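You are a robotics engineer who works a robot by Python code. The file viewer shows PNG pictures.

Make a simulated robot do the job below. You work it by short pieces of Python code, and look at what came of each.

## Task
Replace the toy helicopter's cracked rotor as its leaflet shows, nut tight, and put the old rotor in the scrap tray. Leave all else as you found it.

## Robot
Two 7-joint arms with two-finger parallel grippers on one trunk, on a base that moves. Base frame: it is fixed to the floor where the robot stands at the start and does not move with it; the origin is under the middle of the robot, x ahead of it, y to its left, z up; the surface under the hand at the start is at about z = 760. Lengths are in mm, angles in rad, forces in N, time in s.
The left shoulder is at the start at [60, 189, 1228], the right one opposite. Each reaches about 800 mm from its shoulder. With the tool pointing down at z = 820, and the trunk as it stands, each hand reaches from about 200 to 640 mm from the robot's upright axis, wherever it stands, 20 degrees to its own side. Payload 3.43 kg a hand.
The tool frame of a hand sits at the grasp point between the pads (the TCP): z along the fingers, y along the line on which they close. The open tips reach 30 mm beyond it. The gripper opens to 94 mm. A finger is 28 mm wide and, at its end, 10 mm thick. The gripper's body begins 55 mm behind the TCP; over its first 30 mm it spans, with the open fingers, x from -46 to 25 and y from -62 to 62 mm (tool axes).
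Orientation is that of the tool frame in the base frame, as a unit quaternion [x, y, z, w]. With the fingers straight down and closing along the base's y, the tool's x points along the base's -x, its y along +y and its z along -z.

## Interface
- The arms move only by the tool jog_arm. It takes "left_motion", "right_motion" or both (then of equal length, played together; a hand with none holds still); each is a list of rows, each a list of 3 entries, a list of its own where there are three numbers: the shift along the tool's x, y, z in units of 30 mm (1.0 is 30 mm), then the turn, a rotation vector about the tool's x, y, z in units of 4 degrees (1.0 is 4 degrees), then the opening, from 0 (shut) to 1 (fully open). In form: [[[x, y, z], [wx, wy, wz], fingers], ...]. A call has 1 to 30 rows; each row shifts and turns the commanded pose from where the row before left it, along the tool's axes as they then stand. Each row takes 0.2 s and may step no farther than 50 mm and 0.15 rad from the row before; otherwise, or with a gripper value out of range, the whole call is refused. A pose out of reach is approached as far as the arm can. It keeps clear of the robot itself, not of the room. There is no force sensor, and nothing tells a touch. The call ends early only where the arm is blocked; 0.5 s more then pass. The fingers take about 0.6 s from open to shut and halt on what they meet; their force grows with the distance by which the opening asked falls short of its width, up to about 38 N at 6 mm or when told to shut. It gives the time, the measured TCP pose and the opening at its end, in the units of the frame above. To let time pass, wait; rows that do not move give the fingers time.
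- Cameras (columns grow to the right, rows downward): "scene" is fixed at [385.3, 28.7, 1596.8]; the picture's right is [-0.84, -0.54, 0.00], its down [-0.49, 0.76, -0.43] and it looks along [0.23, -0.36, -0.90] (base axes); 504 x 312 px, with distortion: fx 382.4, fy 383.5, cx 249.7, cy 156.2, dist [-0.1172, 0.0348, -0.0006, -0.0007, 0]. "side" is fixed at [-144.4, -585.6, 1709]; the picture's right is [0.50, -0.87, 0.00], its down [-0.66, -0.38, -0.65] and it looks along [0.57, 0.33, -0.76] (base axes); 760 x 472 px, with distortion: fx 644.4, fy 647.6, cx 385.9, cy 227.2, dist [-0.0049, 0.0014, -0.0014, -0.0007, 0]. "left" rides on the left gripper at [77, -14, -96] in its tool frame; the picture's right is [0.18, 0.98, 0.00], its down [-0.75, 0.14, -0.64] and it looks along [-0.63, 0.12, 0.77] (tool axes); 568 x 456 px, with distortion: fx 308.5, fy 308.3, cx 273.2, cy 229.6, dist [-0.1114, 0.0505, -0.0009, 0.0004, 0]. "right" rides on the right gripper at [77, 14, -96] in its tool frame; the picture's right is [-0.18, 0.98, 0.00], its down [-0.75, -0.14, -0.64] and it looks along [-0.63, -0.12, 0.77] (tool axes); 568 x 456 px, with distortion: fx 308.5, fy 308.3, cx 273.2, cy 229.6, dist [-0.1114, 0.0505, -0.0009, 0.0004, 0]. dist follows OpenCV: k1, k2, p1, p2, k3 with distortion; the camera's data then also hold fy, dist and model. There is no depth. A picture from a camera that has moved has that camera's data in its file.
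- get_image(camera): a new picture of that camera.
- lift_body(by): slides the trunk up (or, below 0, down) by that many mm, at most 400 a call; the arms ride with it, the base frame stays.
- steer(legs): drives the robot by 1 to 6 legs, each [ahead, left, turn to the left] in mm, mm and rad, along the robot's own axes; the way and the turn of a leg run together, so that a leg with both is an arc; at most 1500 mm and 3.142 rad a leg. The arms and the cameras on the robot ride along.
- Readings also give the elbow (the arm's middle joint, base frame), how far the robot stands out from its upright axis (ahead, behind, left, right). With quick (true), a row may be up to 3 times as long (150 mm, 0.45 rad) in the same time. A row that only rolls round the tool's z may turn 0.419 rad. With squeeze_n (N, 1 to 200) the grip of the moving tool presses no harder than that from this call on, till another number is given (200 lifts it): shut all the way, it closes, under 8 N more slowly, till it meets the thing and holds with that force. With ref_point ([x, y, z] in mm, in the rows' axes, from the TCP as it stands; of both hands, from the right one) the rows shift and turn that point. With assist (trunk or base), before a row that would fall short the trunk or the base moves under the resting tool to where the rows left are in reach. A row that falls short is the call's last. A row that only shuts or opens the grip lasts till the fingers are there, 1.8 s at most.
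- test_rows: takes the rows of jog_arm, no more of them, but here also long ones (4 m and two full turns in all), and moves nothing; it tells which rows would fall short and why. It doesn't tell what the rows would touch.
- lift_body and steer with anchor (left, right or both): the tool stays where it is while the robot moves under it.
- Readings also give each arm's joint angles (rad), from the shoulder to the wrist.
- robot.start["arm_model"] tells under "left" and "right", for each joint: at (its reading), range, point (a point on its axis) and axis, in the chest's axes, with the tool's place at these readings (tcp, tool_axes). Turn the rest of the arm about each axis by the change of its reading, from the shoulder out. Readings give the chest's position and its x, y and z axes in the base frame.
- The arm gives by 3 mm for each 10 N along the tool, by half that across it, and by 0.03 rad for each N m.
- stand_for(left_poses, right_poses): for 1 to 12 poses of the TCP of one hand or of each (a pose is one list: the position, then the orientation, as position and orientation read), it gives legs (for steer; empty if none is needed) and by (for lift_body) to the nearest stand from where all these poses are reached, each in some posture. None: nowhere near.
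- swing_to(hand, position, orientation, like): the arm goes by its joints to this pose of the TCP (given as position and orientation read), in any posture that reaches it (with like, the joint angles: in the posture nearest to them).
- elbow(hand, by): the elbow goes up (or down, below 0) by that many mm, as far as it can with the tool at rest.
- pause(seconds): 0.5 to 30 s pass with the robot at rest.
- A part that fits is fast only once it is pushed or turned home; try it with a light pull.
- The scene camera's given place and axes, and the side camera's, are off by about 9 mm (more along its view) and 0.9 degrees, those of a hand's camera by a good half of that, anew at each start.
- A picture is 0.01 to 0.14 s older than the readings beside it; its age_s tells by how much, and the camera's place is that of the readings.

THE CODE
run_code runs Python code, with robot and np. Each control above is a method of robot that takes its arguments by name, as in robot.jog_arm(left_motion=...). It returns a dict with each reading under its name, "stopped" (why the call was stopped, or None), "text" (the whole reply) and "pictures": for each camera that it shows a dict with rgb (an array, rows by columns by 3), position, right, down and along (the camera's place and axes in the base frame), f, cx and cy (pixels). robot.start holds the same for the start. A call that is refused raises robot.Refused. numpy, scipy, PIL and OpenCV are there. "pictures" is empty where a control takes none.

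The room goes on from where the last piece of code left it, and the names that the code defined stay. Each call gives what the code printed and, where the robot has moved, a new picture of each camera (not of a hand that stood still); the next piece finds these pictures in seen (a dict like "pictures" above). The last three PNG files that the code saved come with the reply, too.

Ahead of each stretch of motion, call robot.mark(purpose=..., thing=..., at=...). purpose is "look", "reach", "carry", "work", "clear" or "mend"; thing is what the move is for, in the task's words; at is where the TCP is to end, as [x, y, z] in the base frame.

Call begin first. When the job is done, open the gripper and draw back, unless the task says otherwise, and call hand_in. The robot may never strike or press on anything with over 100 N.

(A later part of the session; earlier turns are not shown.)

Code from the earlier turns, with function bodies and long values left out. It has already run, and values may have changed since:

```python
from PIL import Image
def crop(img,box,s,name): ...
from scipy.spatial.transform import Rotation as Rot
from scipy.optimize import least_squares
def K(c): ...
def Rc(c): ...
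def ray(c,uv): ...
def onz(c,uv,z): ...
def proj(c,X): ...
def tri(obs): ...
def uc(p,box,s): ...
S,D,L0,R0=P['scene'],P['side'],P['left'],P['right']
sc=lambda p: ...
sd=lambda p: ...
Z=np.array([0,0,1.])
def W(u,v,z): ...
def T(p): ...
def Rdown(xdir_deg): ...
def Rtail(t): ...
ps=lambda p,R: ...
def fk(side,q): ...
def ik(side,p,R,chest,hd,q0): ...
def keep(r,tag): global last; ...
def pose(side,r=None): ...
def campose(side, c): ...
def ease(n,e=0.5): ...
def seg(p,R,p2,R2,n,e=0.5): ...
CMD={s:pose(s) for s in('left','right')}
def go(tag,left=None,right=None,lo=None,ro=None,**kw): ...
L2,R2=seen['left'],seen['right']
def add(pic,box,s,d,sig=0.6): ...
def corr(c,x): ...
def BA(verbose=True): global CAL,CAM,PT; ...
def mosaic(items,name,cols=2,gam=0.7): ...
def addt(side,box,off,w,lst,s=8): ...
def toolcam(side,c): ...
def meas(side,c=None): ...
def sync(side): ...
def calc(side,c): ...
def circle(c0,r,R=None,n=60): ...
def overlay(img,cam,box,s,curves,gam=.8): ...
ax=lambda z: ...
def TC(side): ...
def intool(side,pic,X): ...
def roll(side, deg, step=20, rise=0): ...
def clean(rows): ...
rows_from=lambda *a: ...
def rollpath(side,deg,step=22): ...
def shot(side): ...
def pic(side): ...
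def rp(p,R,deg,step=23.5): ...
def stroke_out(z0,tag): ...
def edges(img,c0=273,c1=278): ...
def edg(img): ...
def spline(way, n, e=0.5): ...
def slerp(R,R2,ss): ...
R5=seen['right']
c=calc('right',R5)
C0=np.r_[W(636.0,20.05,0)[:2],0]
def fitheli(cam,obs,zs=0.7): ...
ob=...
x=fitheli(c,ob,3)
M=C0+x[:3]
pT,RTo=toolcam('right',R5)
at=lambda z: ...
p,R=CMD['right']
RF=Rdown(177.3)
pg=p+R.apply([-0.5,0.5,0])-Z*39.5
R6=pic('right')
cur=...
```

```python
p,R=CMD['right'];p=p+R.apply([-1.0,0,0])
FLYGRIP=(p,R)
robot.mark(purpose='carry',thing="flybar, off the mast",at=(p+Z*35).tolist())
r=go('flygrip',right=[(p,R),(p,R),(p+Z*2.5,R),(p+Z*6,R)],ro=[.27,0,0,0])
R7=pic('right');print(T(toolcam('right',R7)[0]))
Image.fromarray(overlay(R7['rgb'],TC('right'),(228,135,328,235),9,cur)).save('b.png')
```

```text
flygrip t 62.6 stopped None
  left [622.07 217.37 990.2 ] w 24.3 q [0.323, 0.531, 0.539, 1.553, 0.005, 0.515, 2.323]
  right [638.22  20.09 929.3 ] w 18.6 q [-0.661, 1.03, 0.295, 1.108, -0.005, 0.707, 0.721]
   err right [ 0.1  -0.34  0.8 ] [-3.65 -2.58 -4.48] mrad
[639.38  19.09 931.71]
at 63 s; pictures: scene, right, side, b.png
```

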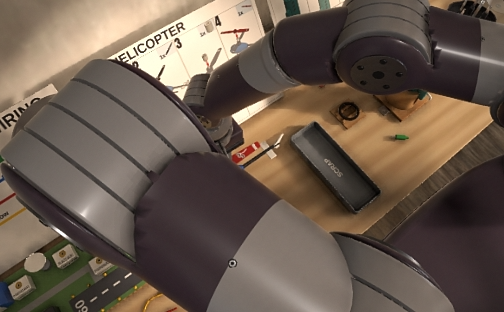

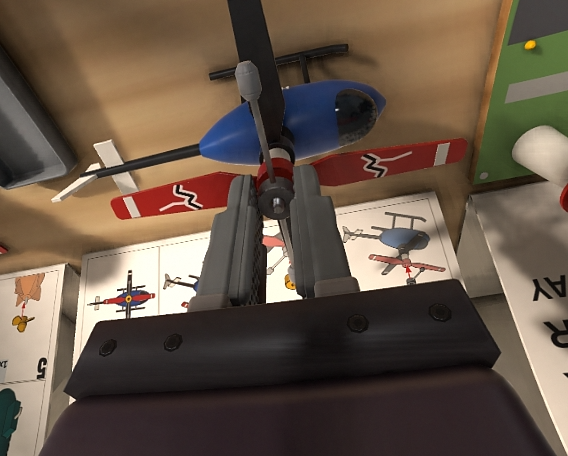

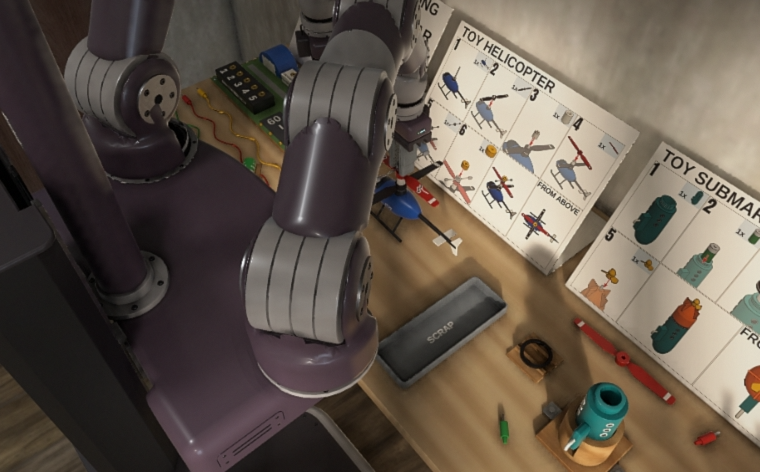

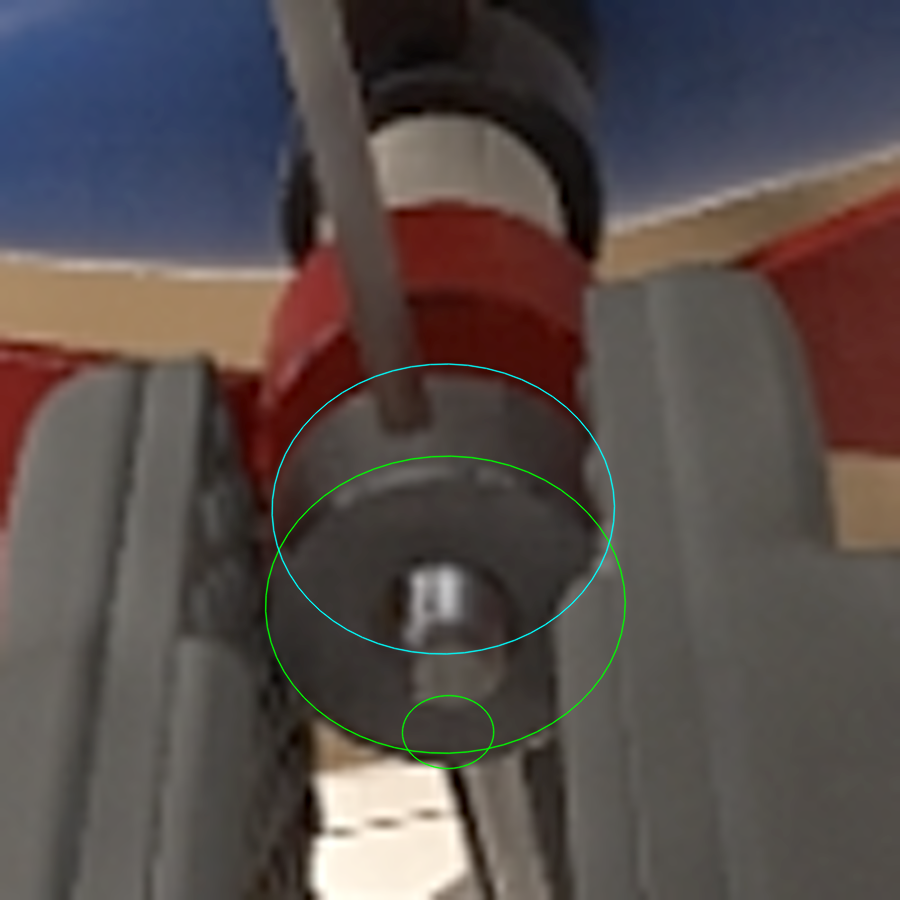

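```python
p,R=CMD['right']
FLYREST=W(522,-122,789.8)
robot.mark(purpose='carry',thing="flybar, to the table",at=FLYREST.tolist())
up=[(p+Z*d,R) for d in(5,12,21)]
ps_=spline([p+Z*21,p+Z*32+W(-6,-8,0),W(590,-45,958),W(535,-110,900),W(522,-122,830),FLYREST+Z*10],11,.6)
r=go('flyaside',right=up+[(q,R) for q in ps_])
R8=pic('right');print(T(toolcam('right',R8)[0]))
crop(R8['rgb'],(180,40,380,300),4,'b.png')
```

```text
flyaside t 65.8 stopped None
  left [622.1  217.28 990.4 ] w 24.3 q [0.323, 0.52, 0.559, 1.539, 0.005, 0.52, 2.321]
  right [ 523.14 -122.78  797.3 ] w 18.6 q [-0.532, 0.974, 0.679, 1.477, -0.096, 0.014, 0.682]
   err right [ 1.14 -0.78 -2.5 ] [-1.98 -0.3  -4.48] mrad
[ 524.32 -123.27  798.92]
at 66 s; pictures: scene, right, side, b.png
```

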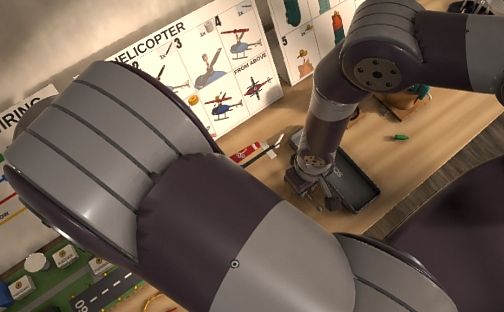

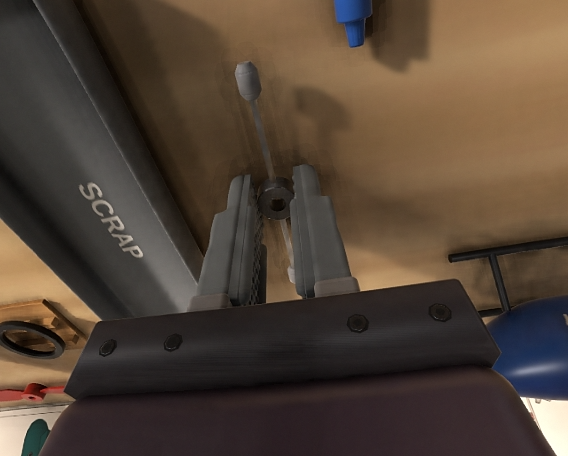

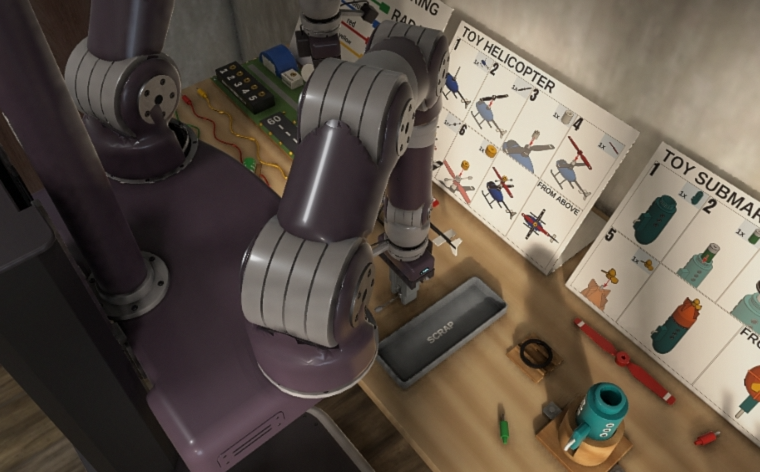

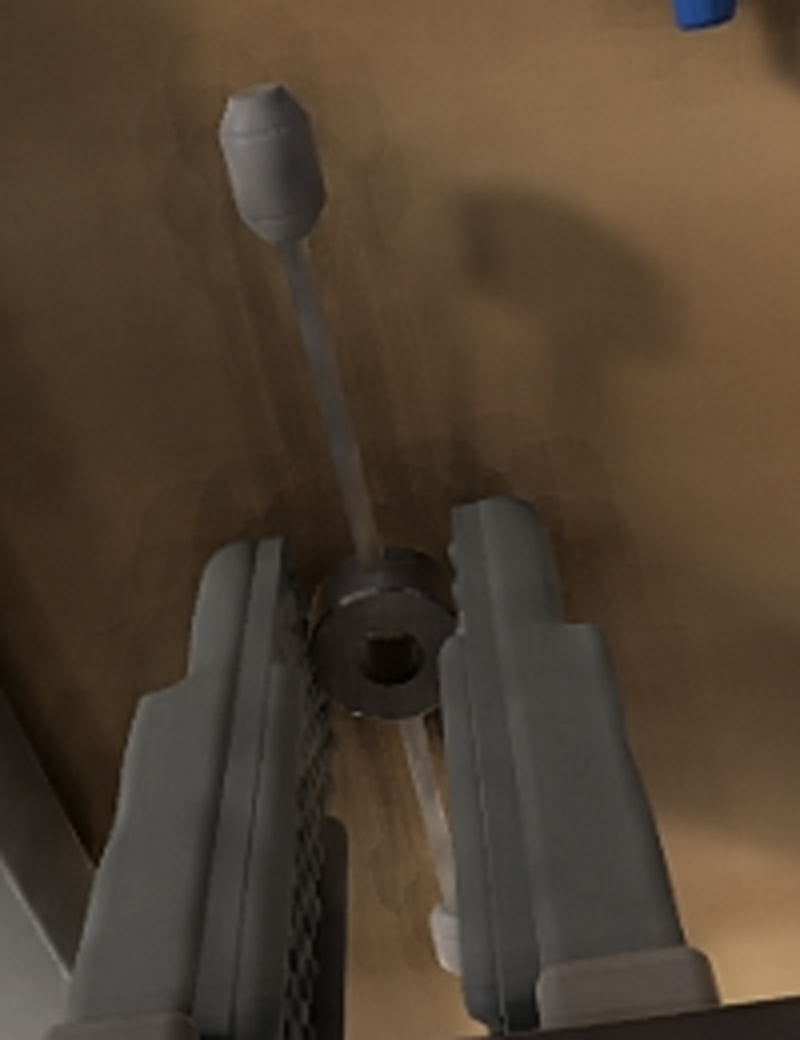

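```python
p,R=CMD['right']
FLYREST=p-Z*7.5
r=go('flydown2',right=[(p-Z*4,R),(p-Z*6.5,R),(FLYREST,R),(FLYREST,R),(FLYREST,R)],ro=[0,0,0,0,.33])
R9=pic('right');print(T(toolcam('right',R9)[0]))
Image.fromarray(np.hstack([overlay(x['rgb'],TC('right'),(210,50,350,290),4,[],.7) for x in(R8,R9)])).save('b.png')
```

```text
flydown2 t 67.0 stopped None
  left [622.1  217.28 990.3 ] w 24.3 q [0.323, 0.522, 0.559, 1.539, 0.005, 0.522, 2.323]
  right [ 522.23 -122.9   791.8 ] w 30.8 q [-0.534, 0.972, 0.719, 1.429, -0.119, 0.021, 0.707]
   err right [ 0.23 -0.9  -0.5 ] [-3.95 -0.6  -4.48] mrad
[ 523.46 -123.17  791.99]
at 67 s; pictures: scene, right, side, b.png
```

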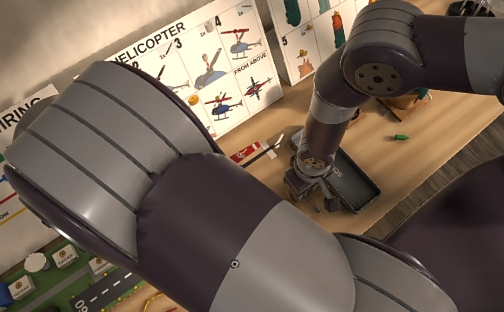

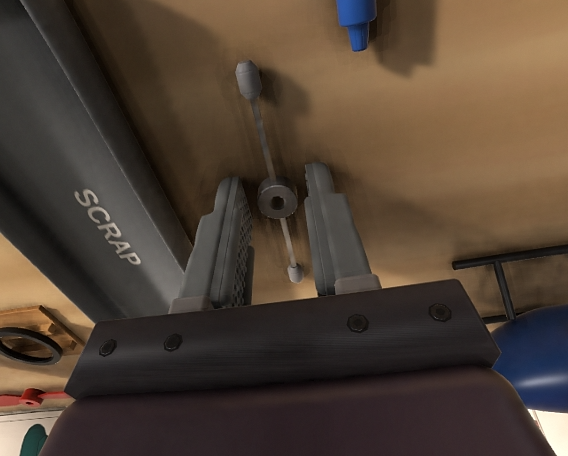

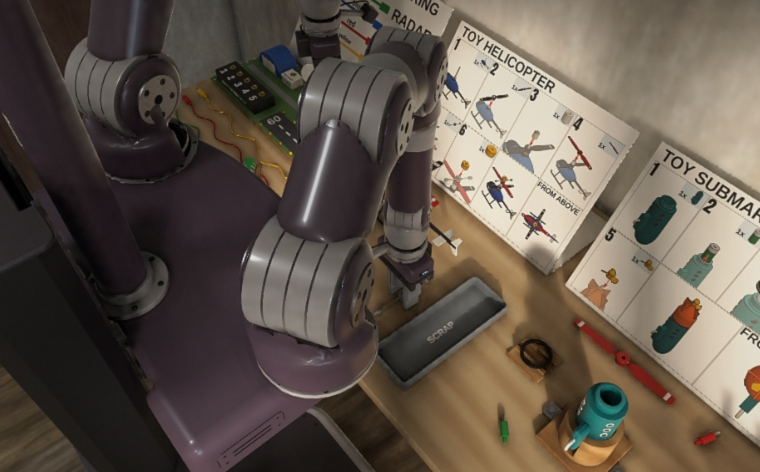

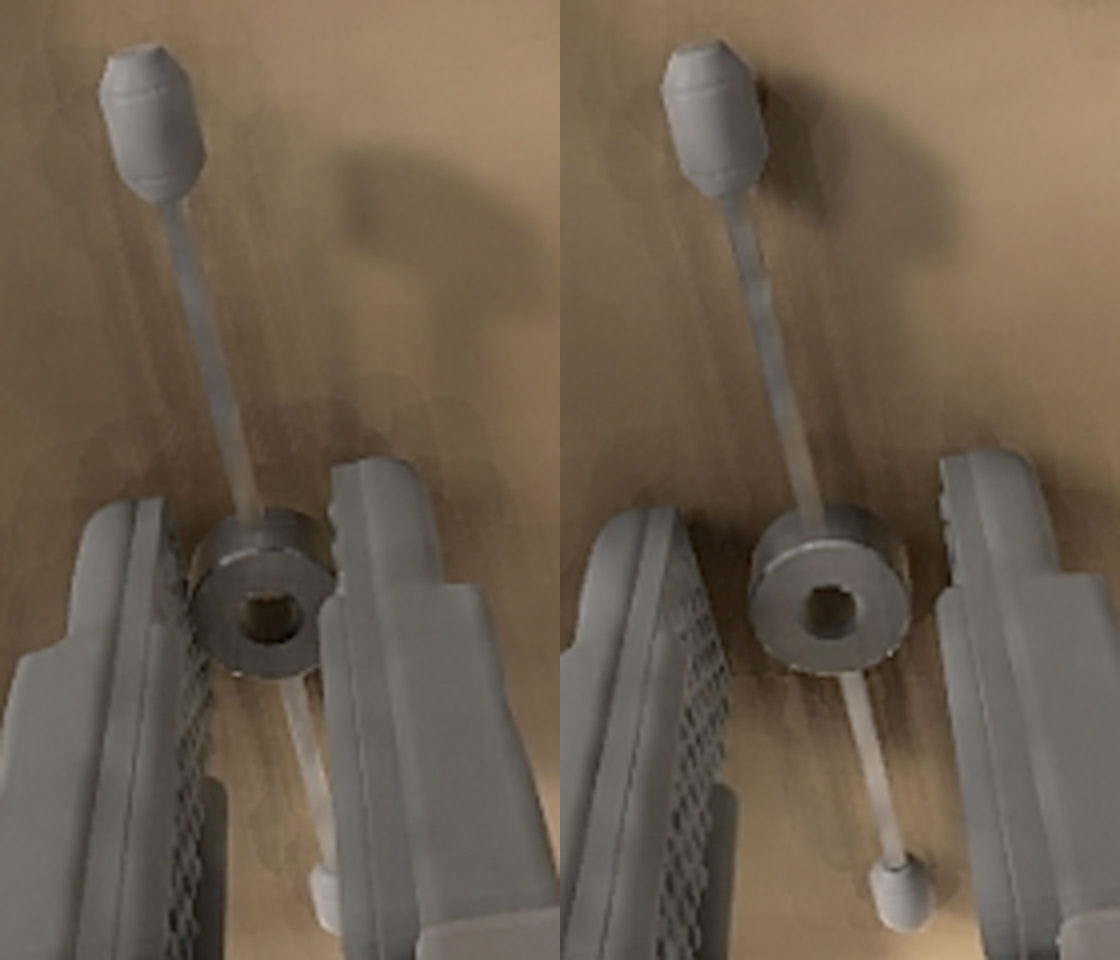

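```python
p,R=CMD['right']
RR=Rdown(267.3)
MC=FLYGRIP[0]*[1,1,0]   # commanded xy that put the tool on the mast
robot.mark(purpose='reach',thing="cracked rotor",at=(MC+Z*912).tolist())
n=13
ps_=spline([p+Z*20,p+Z*60,W(540,-105,915),W(595,-40,958),MC+Z*956],n,.4)
path=[(p+Z*6,R),(p+Z*20,R)]+list(zip(ps_,slerp(R,RR,ease(n,.4))))
r=go('toold',right=path,ro=[.33]*2+list(np.linspace(.33,.38,n)))
R10=pic('right');print(T(toolcam('right',R10)[0]))
Image.fromarray(overlay(R10['rgb'],TC('right'),(238,110,318,200),11,[])).save('b.png')
crop(R10['rgb'],(100,0,440,280),3.4,'a.png')
```

```text
toold t 70.6 stopped None
  left [621.95 217.11 990.4 ] w 24.3 q [0.323, 0.52, 0.559, 1.541, 0.005, 0.52, 2.323]
  right [639.08  20.94 953.7 ] w 36.0 q [-0.663, 1.011, 0.195, 1.206, -0.003, 0.723, -0.855]
   err right [ 0.96  0.51 -2.3 ] [ 0.43 -2.8   1.95] mrad
[639.09  21.4  955.43]
at 71 s; pictures: scene, right, side, b.png, a.png
```

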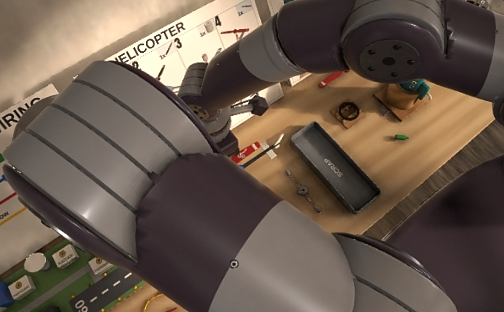

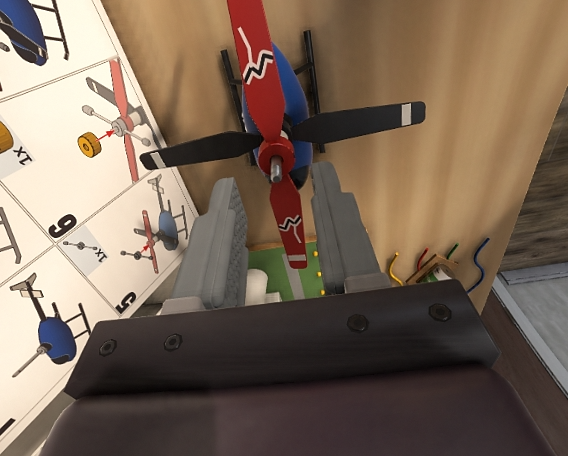

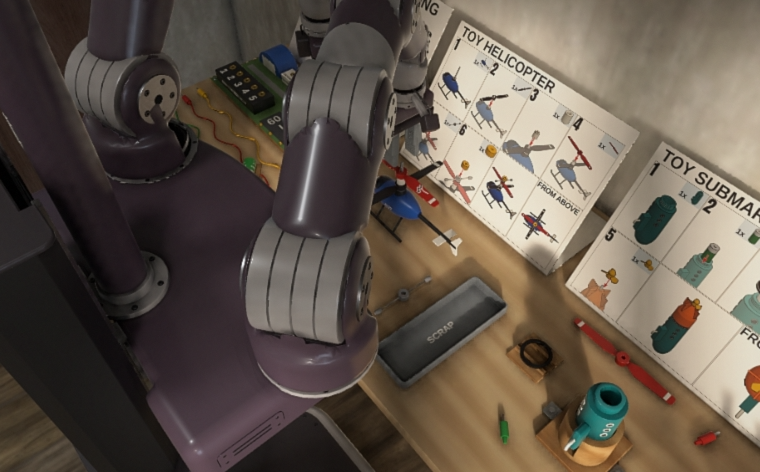

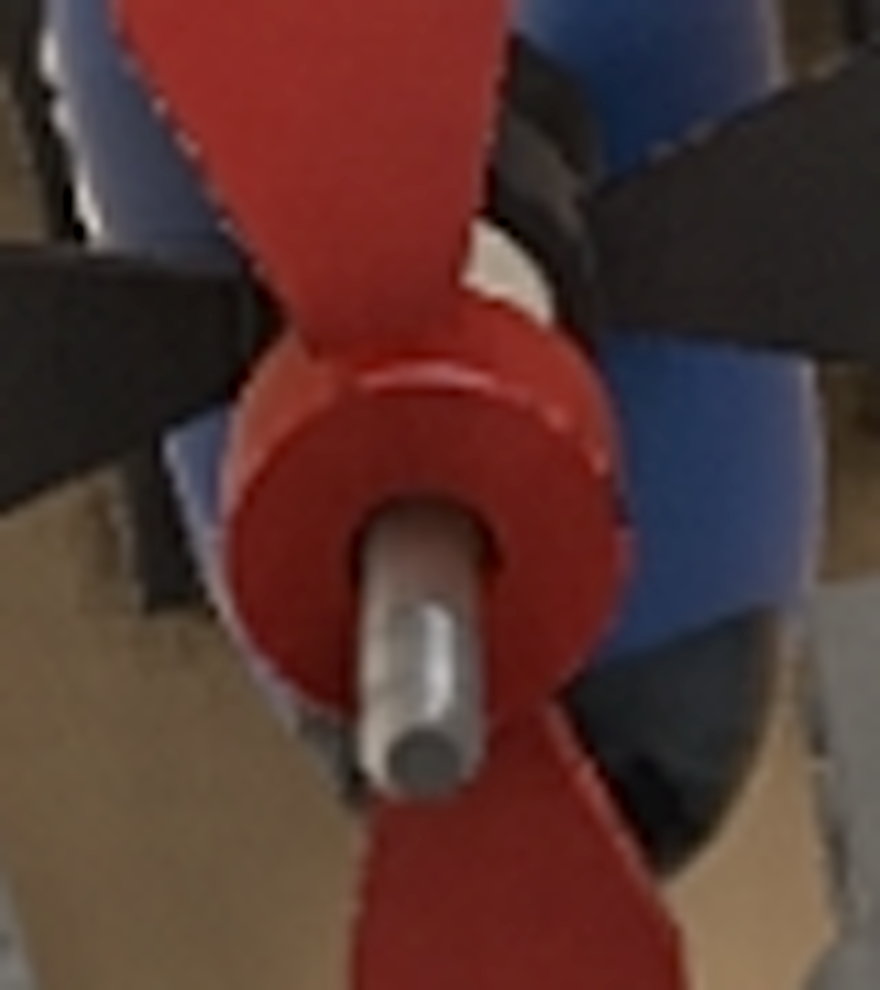

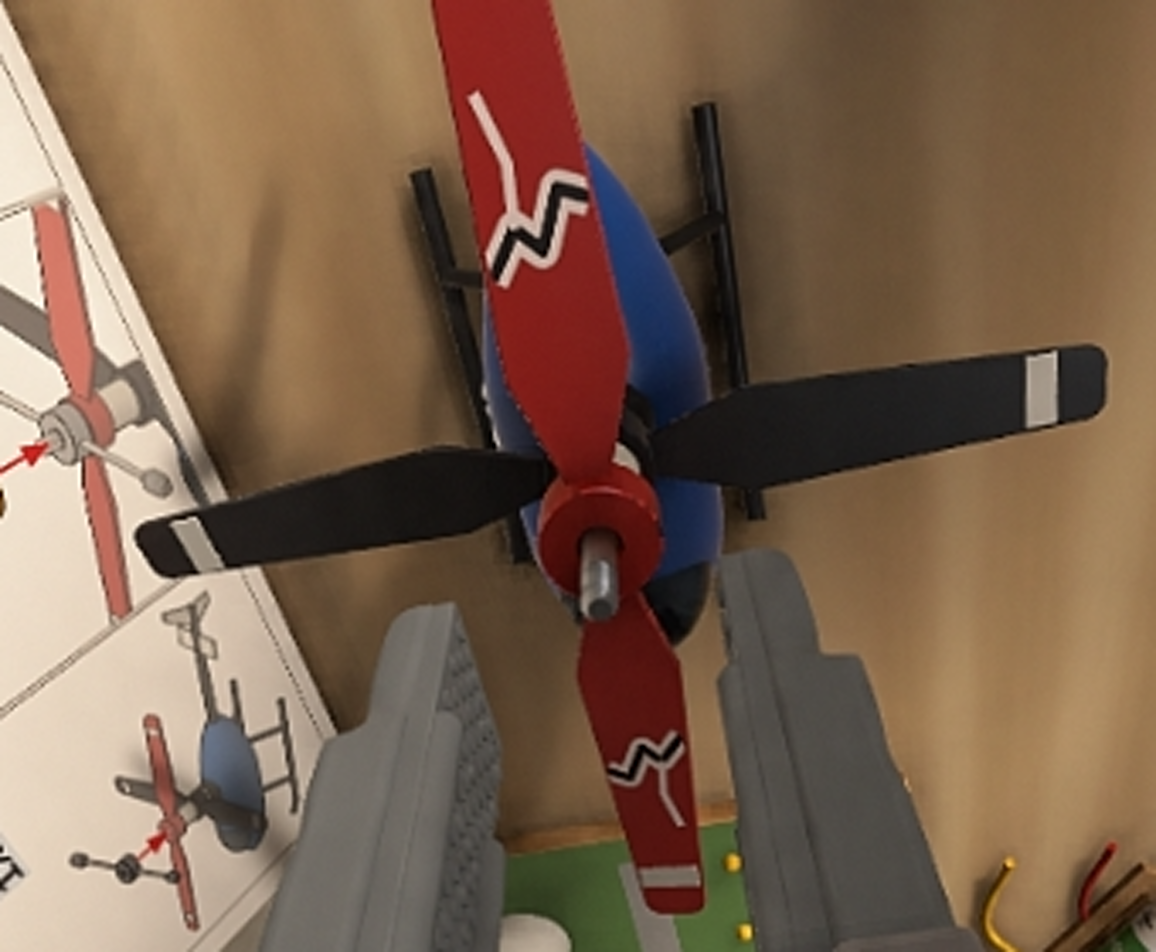

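```python
c=calc('right',R10)
ob={k:uc(p,(100,0),3.4) for k,p in dict(bn=(1042,389),bf=(197,544),rn=(669,877),crn=(682,826),crt=(474,94),skrn=(704,103),skrf=(420,171)).items()}
x=fitheli(c,ob,3);M=C0+x[:3]
pT,RTo=toolcam('right',R10)
print('hub top in tool (fit)',RTo.inv().apply(M+Z*891-pT),T(M))
t=TC('right');zt_=RTo.inv().apply(M+Z*891-pT)[2]
print('direct',onz(t,uc((426,556),(238,110),11),zt_),onz(t,uc((425,757),(238,110),11),zt_-20.3))
cur=[(circle(M+Z*891,10.6),(0,255,0)),(circle(M+Z*879.5,10.6),(255,255,0)),(circle(M+Z*911.3,2),(0,255,0)),(circle(M+Z*891,3.7),(0,255,0))]
Image.fromarray(overlay(R10['rgb'],c,(238,110,318,200),11,cur)).save('b.png')
```

```text
fit shift [2.85 0.61 0.36] yaw deg -0.62 rms 0.83
hub top in tool (fit) [ 0.82  0.44 64.06] [638.85  20.66   0.36]
direct [ 1.55  0.39 64.06] [ 1.17  0.04 43.76]
at 71 s; pictures: b.png
```

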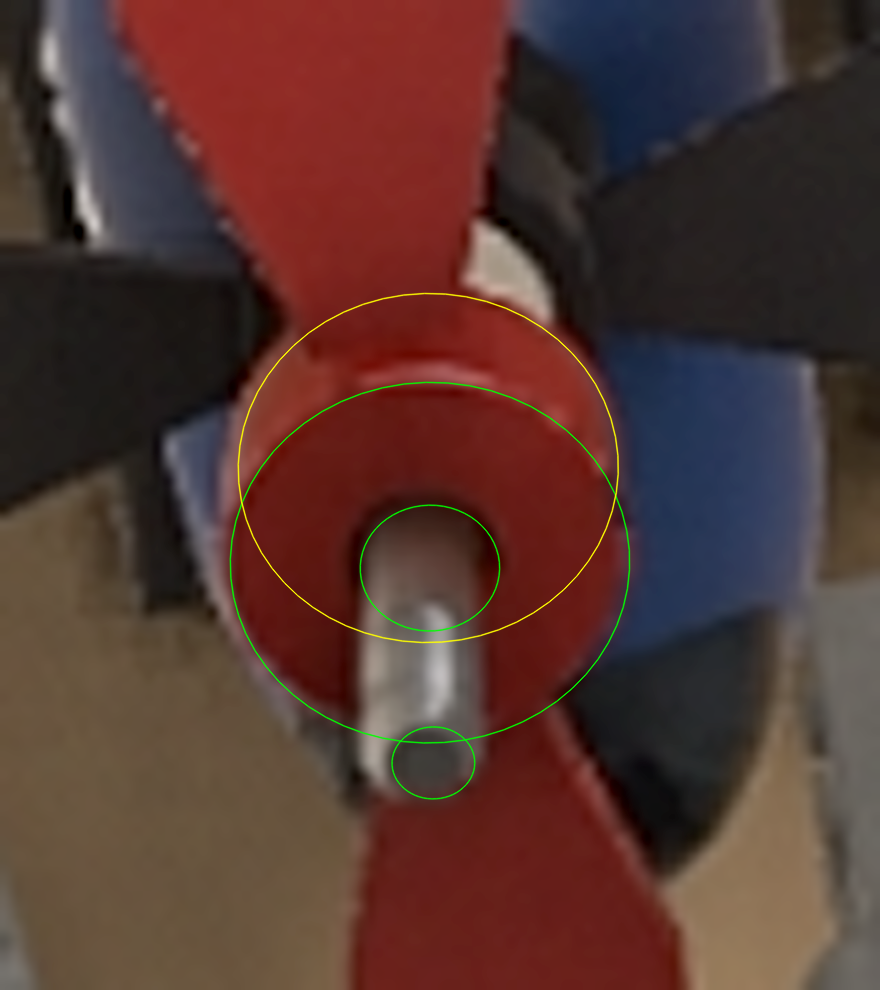

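```python
p,R=CMD['right']
pg=p+R.apply([1.1,0.2,0])-Z*44
OLDGRIP=(pg,R)
path=seg(p,R,pg,R,5,1)
r=go('olddown',right=path,ro=list(np.linspace(.37,.33,5)))
R11=pic('right');print(T(toolcam('right',R11)[0]))
robot.mark(purpose='carry',thing="cracked rotor, off the mast",at=(pg+Z*45).tolist())
cur=[(circle(np.array([0,0,20]),11),(0,255,0)),(circle(np.array([0,0,31.5]),11),(0,255,255)),(circle(np.array([0,0,-0.3]),2),(0,255,0))]
Image.fromarray(overlay(R11['rgb'],TC('right'),(228,150,328,250),9,cur)).save('b.png')
```

```text
olddown t 72.2 stopped None
  left [622.05 217.15 990.3 ] w 24.3 q [0.323, 0.52, 0.559, 1.541, 0.005, 0.52, 2.323]
  right [638.18  19.02 910.5 ] w 31.7 q [-0.66, 1.108, 0.215, 1.148, -0.002, 0.665, -0.86]
   err right [ 0.32 -0.33 -1.5 ] [ 3.22 -2.37  1.95] mrad
[639.53  20.23 911.53]
at 72 s; pictures: scene, right, side, b.png
```

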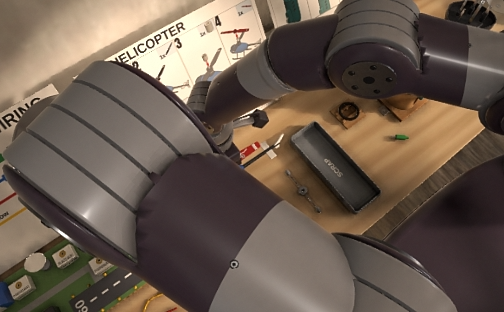

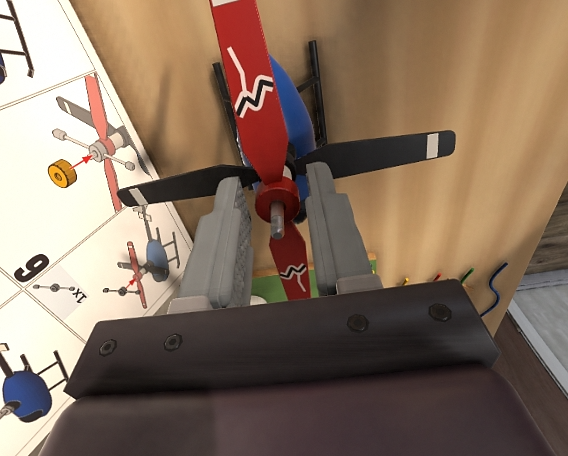

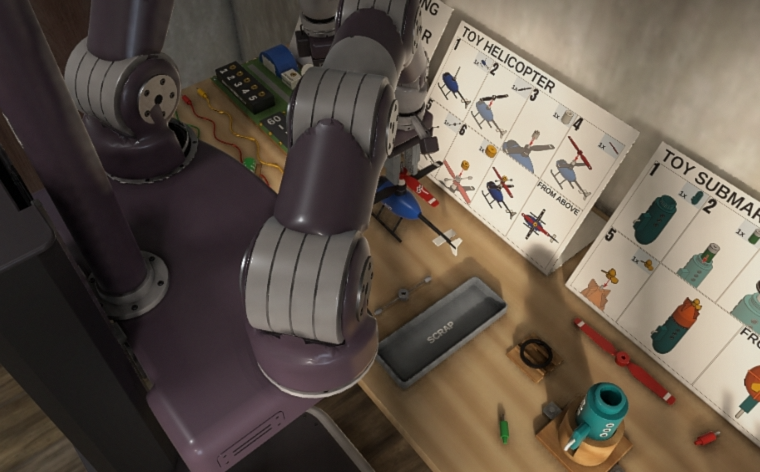

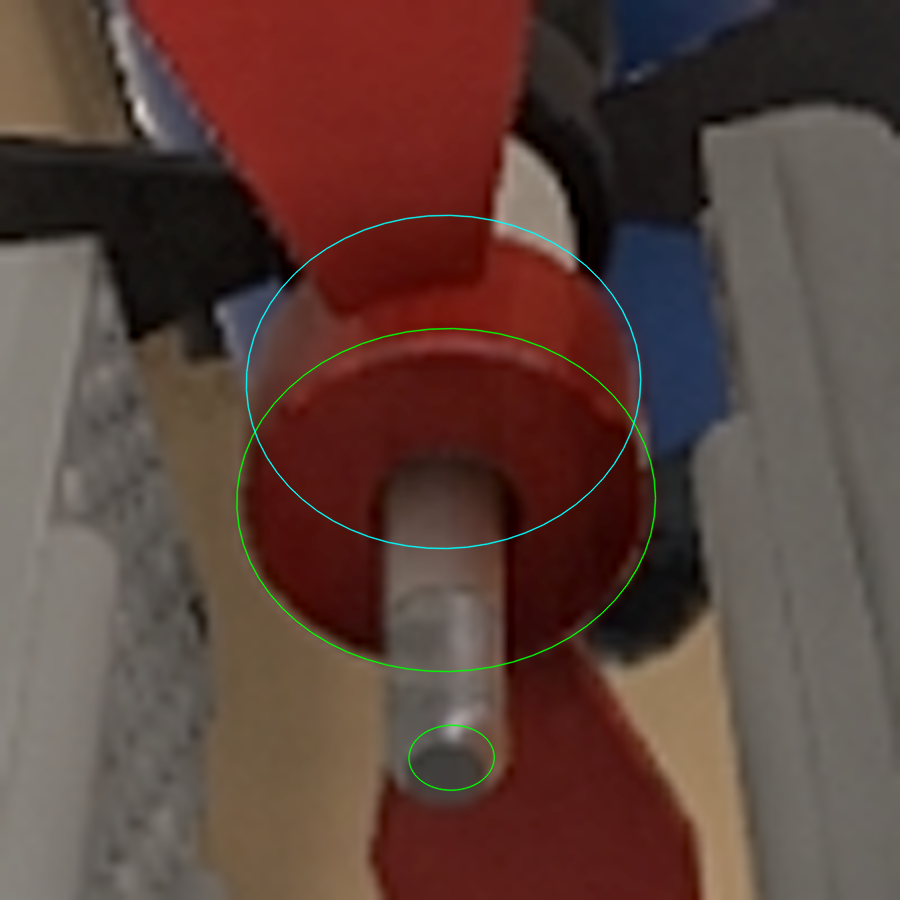

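```python
p,R=CMD['right']
r=go('oldgrip',right=[(p,R),(p+Z*3,R),(p+Z*7,R)],ro=0)
R12=pic('right');print(T(toolcam('right',R12)[0]))
Image.fromarray(overlay(R12['rgb'],TC('right'),(228,150,328,250),9,cur)).save('b.png')
```

```text
oldgrip t 73.6 stopped None
  left [622.1  217.28 990.3 ] w 24.3 q [0.323, 0.52, 0.559, 1.541, 0.005, 0.52, 2.323]
  right [638.57  20.86 920.1 ] w 20.5 q [-0.66, 1.091, 0.209, 1.157, -0.002, 0.682, -0.86]
   err right [0.71 1.52 1.1 ] [-1.19 -1.61  1.95] mrad
[640.39  20.23 920.41]
at 74 s; pictures: scene, right, side, b.png
```

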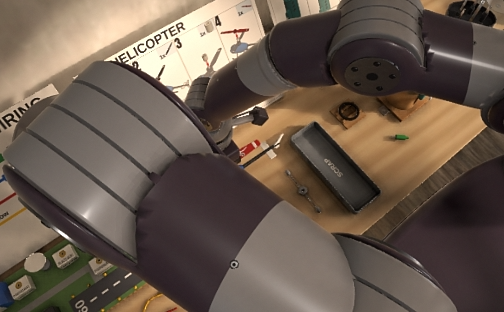

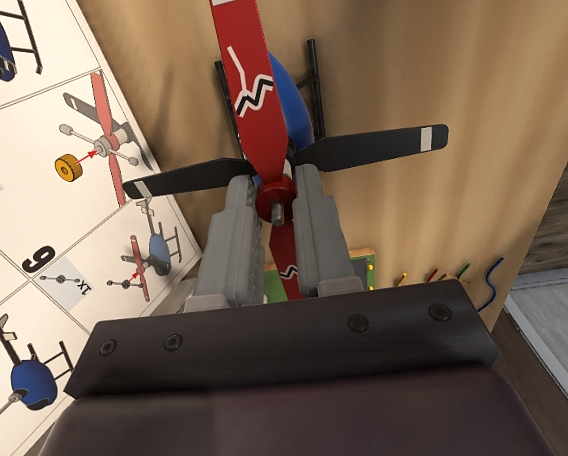

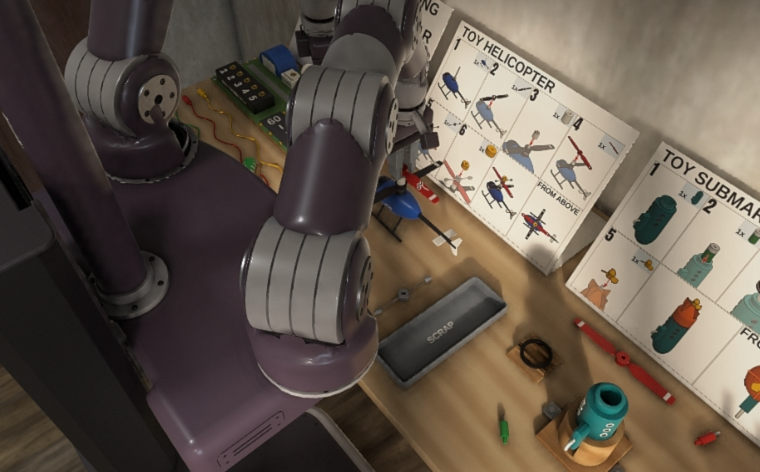

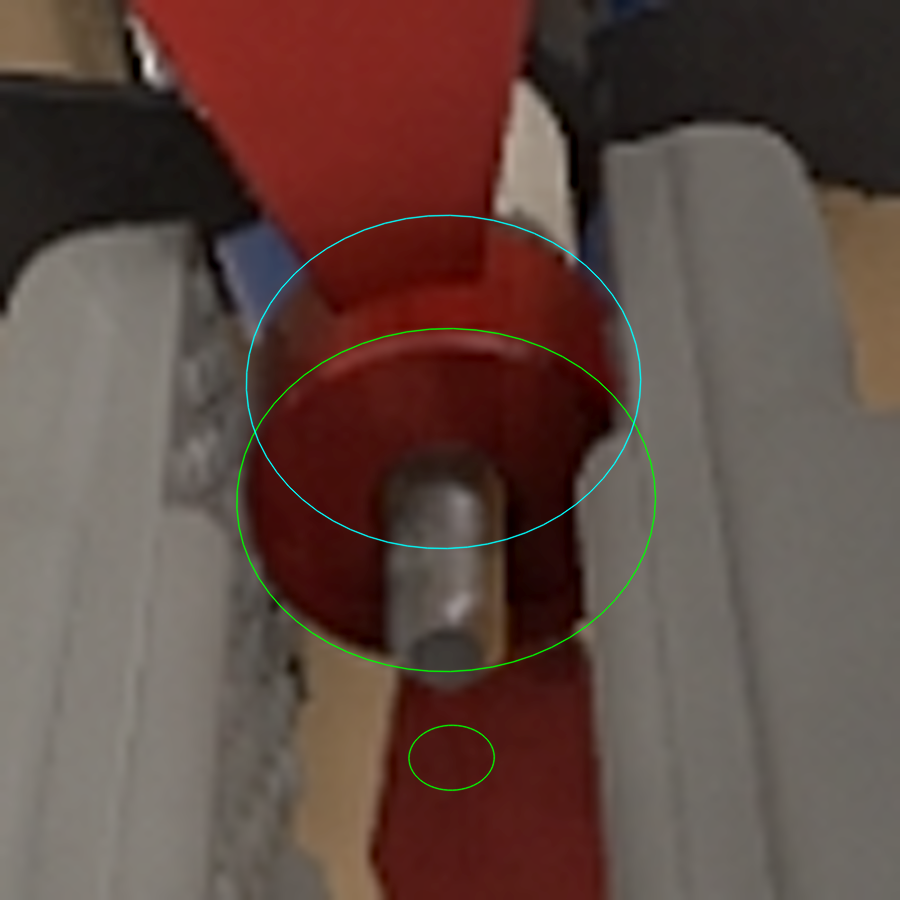

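```python
p,R=CMD['right']
r=go('oldup',right=[(p+Z*d,R) for d in(5,12,20,28,33)])
OLDUP=CMD['right']
R13=pic('right');print(T(toolcam('right',R13)[0]))
crop(R2['rgb'],(205,0,565,180),3.2,'a.png')
crop(D['rgb'],(360,265,520,400),6,'b.png')
```

```text
oldup t 75.1 stopped None
  left [622.2  217.31 990.2 ] w 24.3 q [0.323, 0.52, 0.559, 1.539, 0.005, 0.52, 2.323]
  right [638.81  20.21 952.3 ] w 20.5 q [-0.66, 1.014, 0.202, 1.197, -0.002, 0.726, -0.86]
   err right [0.95 0.86 0.3 ] [-1.61  1.19  1.95] mrad
[640.28  20.59 953.54]
at 75 s; pictures: scene, right, side, a.png, b.png
```

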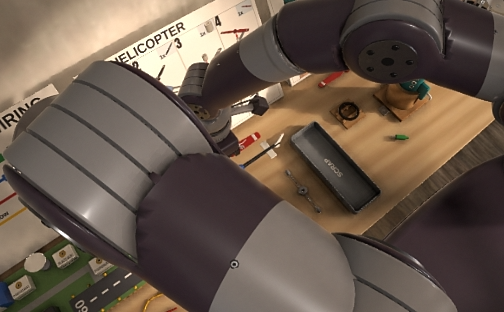

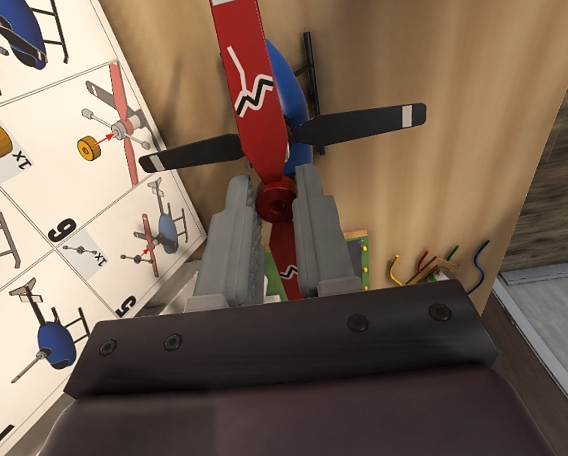

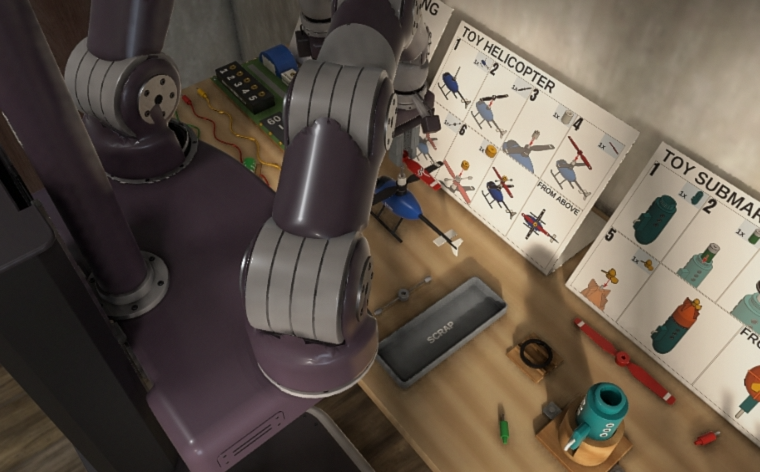

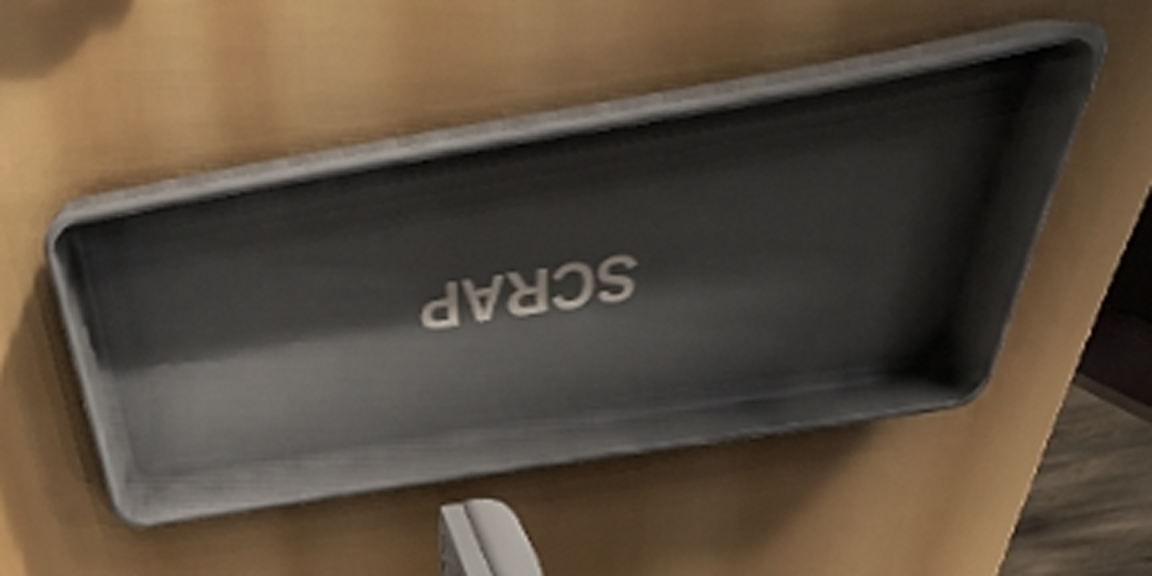

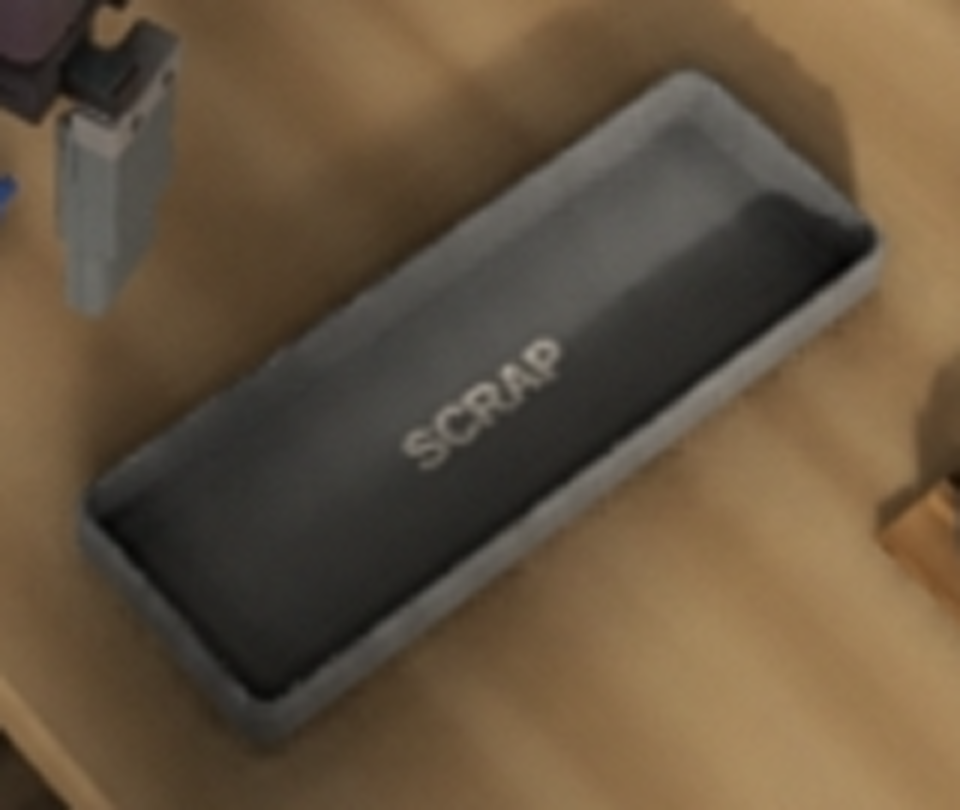

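```python
a=lambda p:uc(p,(205,0),3.2);b=lambda p:uc(p,(360,265),6)
cs=[]
for pa,pb in [((58,228),(874,240)),((1098,38),(268,702)),((980,396),(88,505)),((132,522),(690,72)),((530,292),(485,403))]:
    X,e=tri([(CAM['R2'],a(pa)),(CAM['D'],b(pb))]);print(T(X),e);cs.append(X)
print(T(np.mean(cs[:4],0)))
print(T(tri([(CAM['R2'],a((530,292))),(calc('right',R9),(108,227)),(CAM['R1'],(441,101))])[0]))
```

```text
[ 636.8  -261.39  781.58] [0.7, 0.7]
[ 407.3  -257.72  781.61] [0.2, 0.2]
[ 408.12 -181.47  782.52] [1.3, 1.3]
[ 638.3  -184.24  781.8 ] [0.6, 0.6]
[ 522.89 -220.37  761.71] [0.1, 0.1]
[ 522.63 -221.2   781.88]
[ 522.33 -219.96  761.25]
at 75 s; pictures: none, as the robot has not moved
```

```python
p,R=CMD['right'];RS=Rdown(179.2)
TRAY=W(522.6,-220.8,794)
robot.mark(purpose='carry',thing="old rotor, to the scrap tray",at=TRAY.tolist())
n=13
ps_=spline([p,W(600,-70,958),W(545,-180,925),W(524,-218,868)],n,.35)
path=list(zip(ps_,slerp(R,RS,ease(n,.4))))+[(TRAY+Z*d,RS) for d in(50,29,14,5,1,0)]
r=go('totray',right=path)
```

```text
totray t 79.2 stopped None
  left [622.11 216.96 990.4 ] w 24.3 q [0.323, 0.522, 0.559, 1.539, 0.005, 0.52, 2.321]
  right [ 523.61 -222.    795.4 ] w 20.5 q [-0.232, 0.962, 0.696, 1.602, 0.014, -0.124, 0.236]
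   err right [ 1.01 -1.2   1.4 ] [-1.3  -4.28  1.18] mrad
at 79 s; pictures: scene, right, side
```

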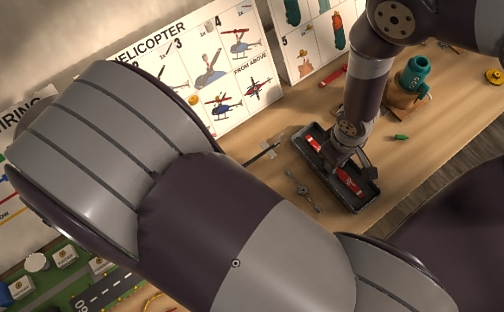

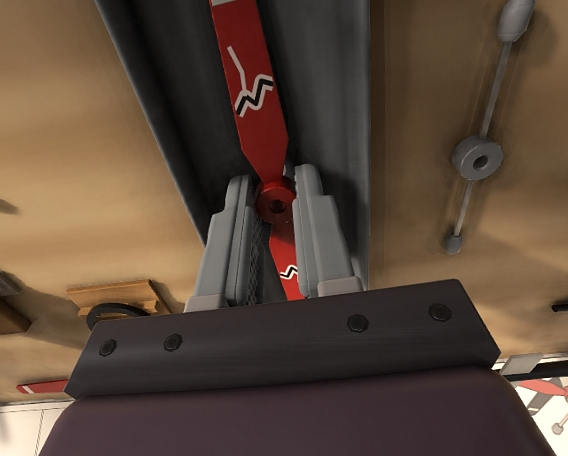

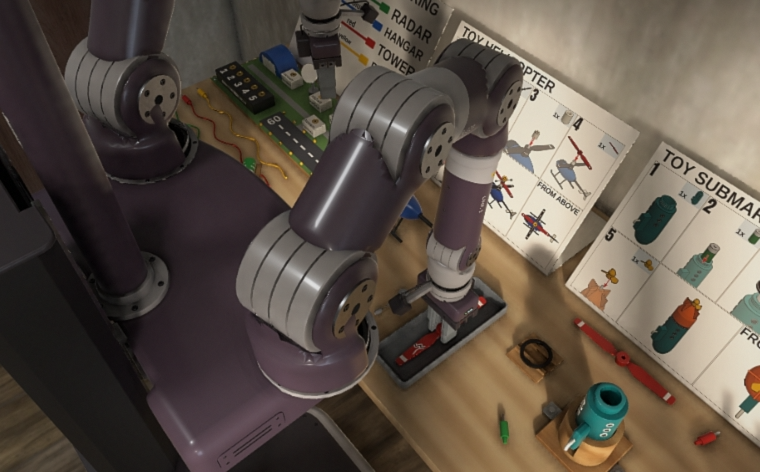

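```python
p,R=CMD['right'];p=p-Z*2
robot.mark(purpose='clear',thing="old rotor, left in the scrap tray",at=(p+Z*30).tolist())
r=go('release_old',right=[(p,R),(p,R),(p,R),(p+Z*10,R),(p+Z*32,R)],ro=[0,0,.34,.34,.34])
p,R=CMD['right'];RN=Rdown(269.1)
NEW=W(718,-451.7,0)
robot.mark(purpose='reach',thing="new rotor",at=(NEW+Z*791).tolist())
n=13
ps_=spline([p,W(545,-245,865),W(640,-365,875),W(706,-442,850),NEW+Z*828],n,.5)
r=go('tonew',right=list(zip(ps_,slerp(R,RN,ease(n,.4)))),ro=.36)
R14=pic('right');print(T(toolcam('right',R14)[0]))
Image.fromarray(overlay(R14['rgb'],TC('right'),(238,115,318,205),11,[])).save('b.png')
crop(R14['rgb'],(180,0,380,300),3.4,'a.png')
```

```text
release_old t 81.0 stopped None
  left [622.46 216.87 990.3 ] w 24.3 q [0.323, 0.522, 0.559, 1.539, 0.005, 0.522, 2.323]
  right [ 522.44 -219.98  825.3 ] w 31.7 q [-0.239, 0.853, 0.695, 1.689, 0.024, -0.099, 0.232]
   err right [-0.16  0.82  1.3 ] [-1.64 -2.3   1.18] mrad
tonew t 84.8 stopped None
  left [621.48 215.77 990.7 ] w 24.3 q [0.323, 0.525, 0.536, 1.559, 0.005, 0.52, 2.321]
  right [ 718.13 -452.37  828.2 ] w 33.6 q [0.332, 1.332, 0.229, 0.951, 0.005, 0.623, -1.881]
   err right [ 0.13 -0.67  0.2 ] [ 0.94 -5.58 -5.05] mrad
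[ 720.02 -450.65  830.31]
at 85 s; pictures: scene, right, side, b.png, a.png
```

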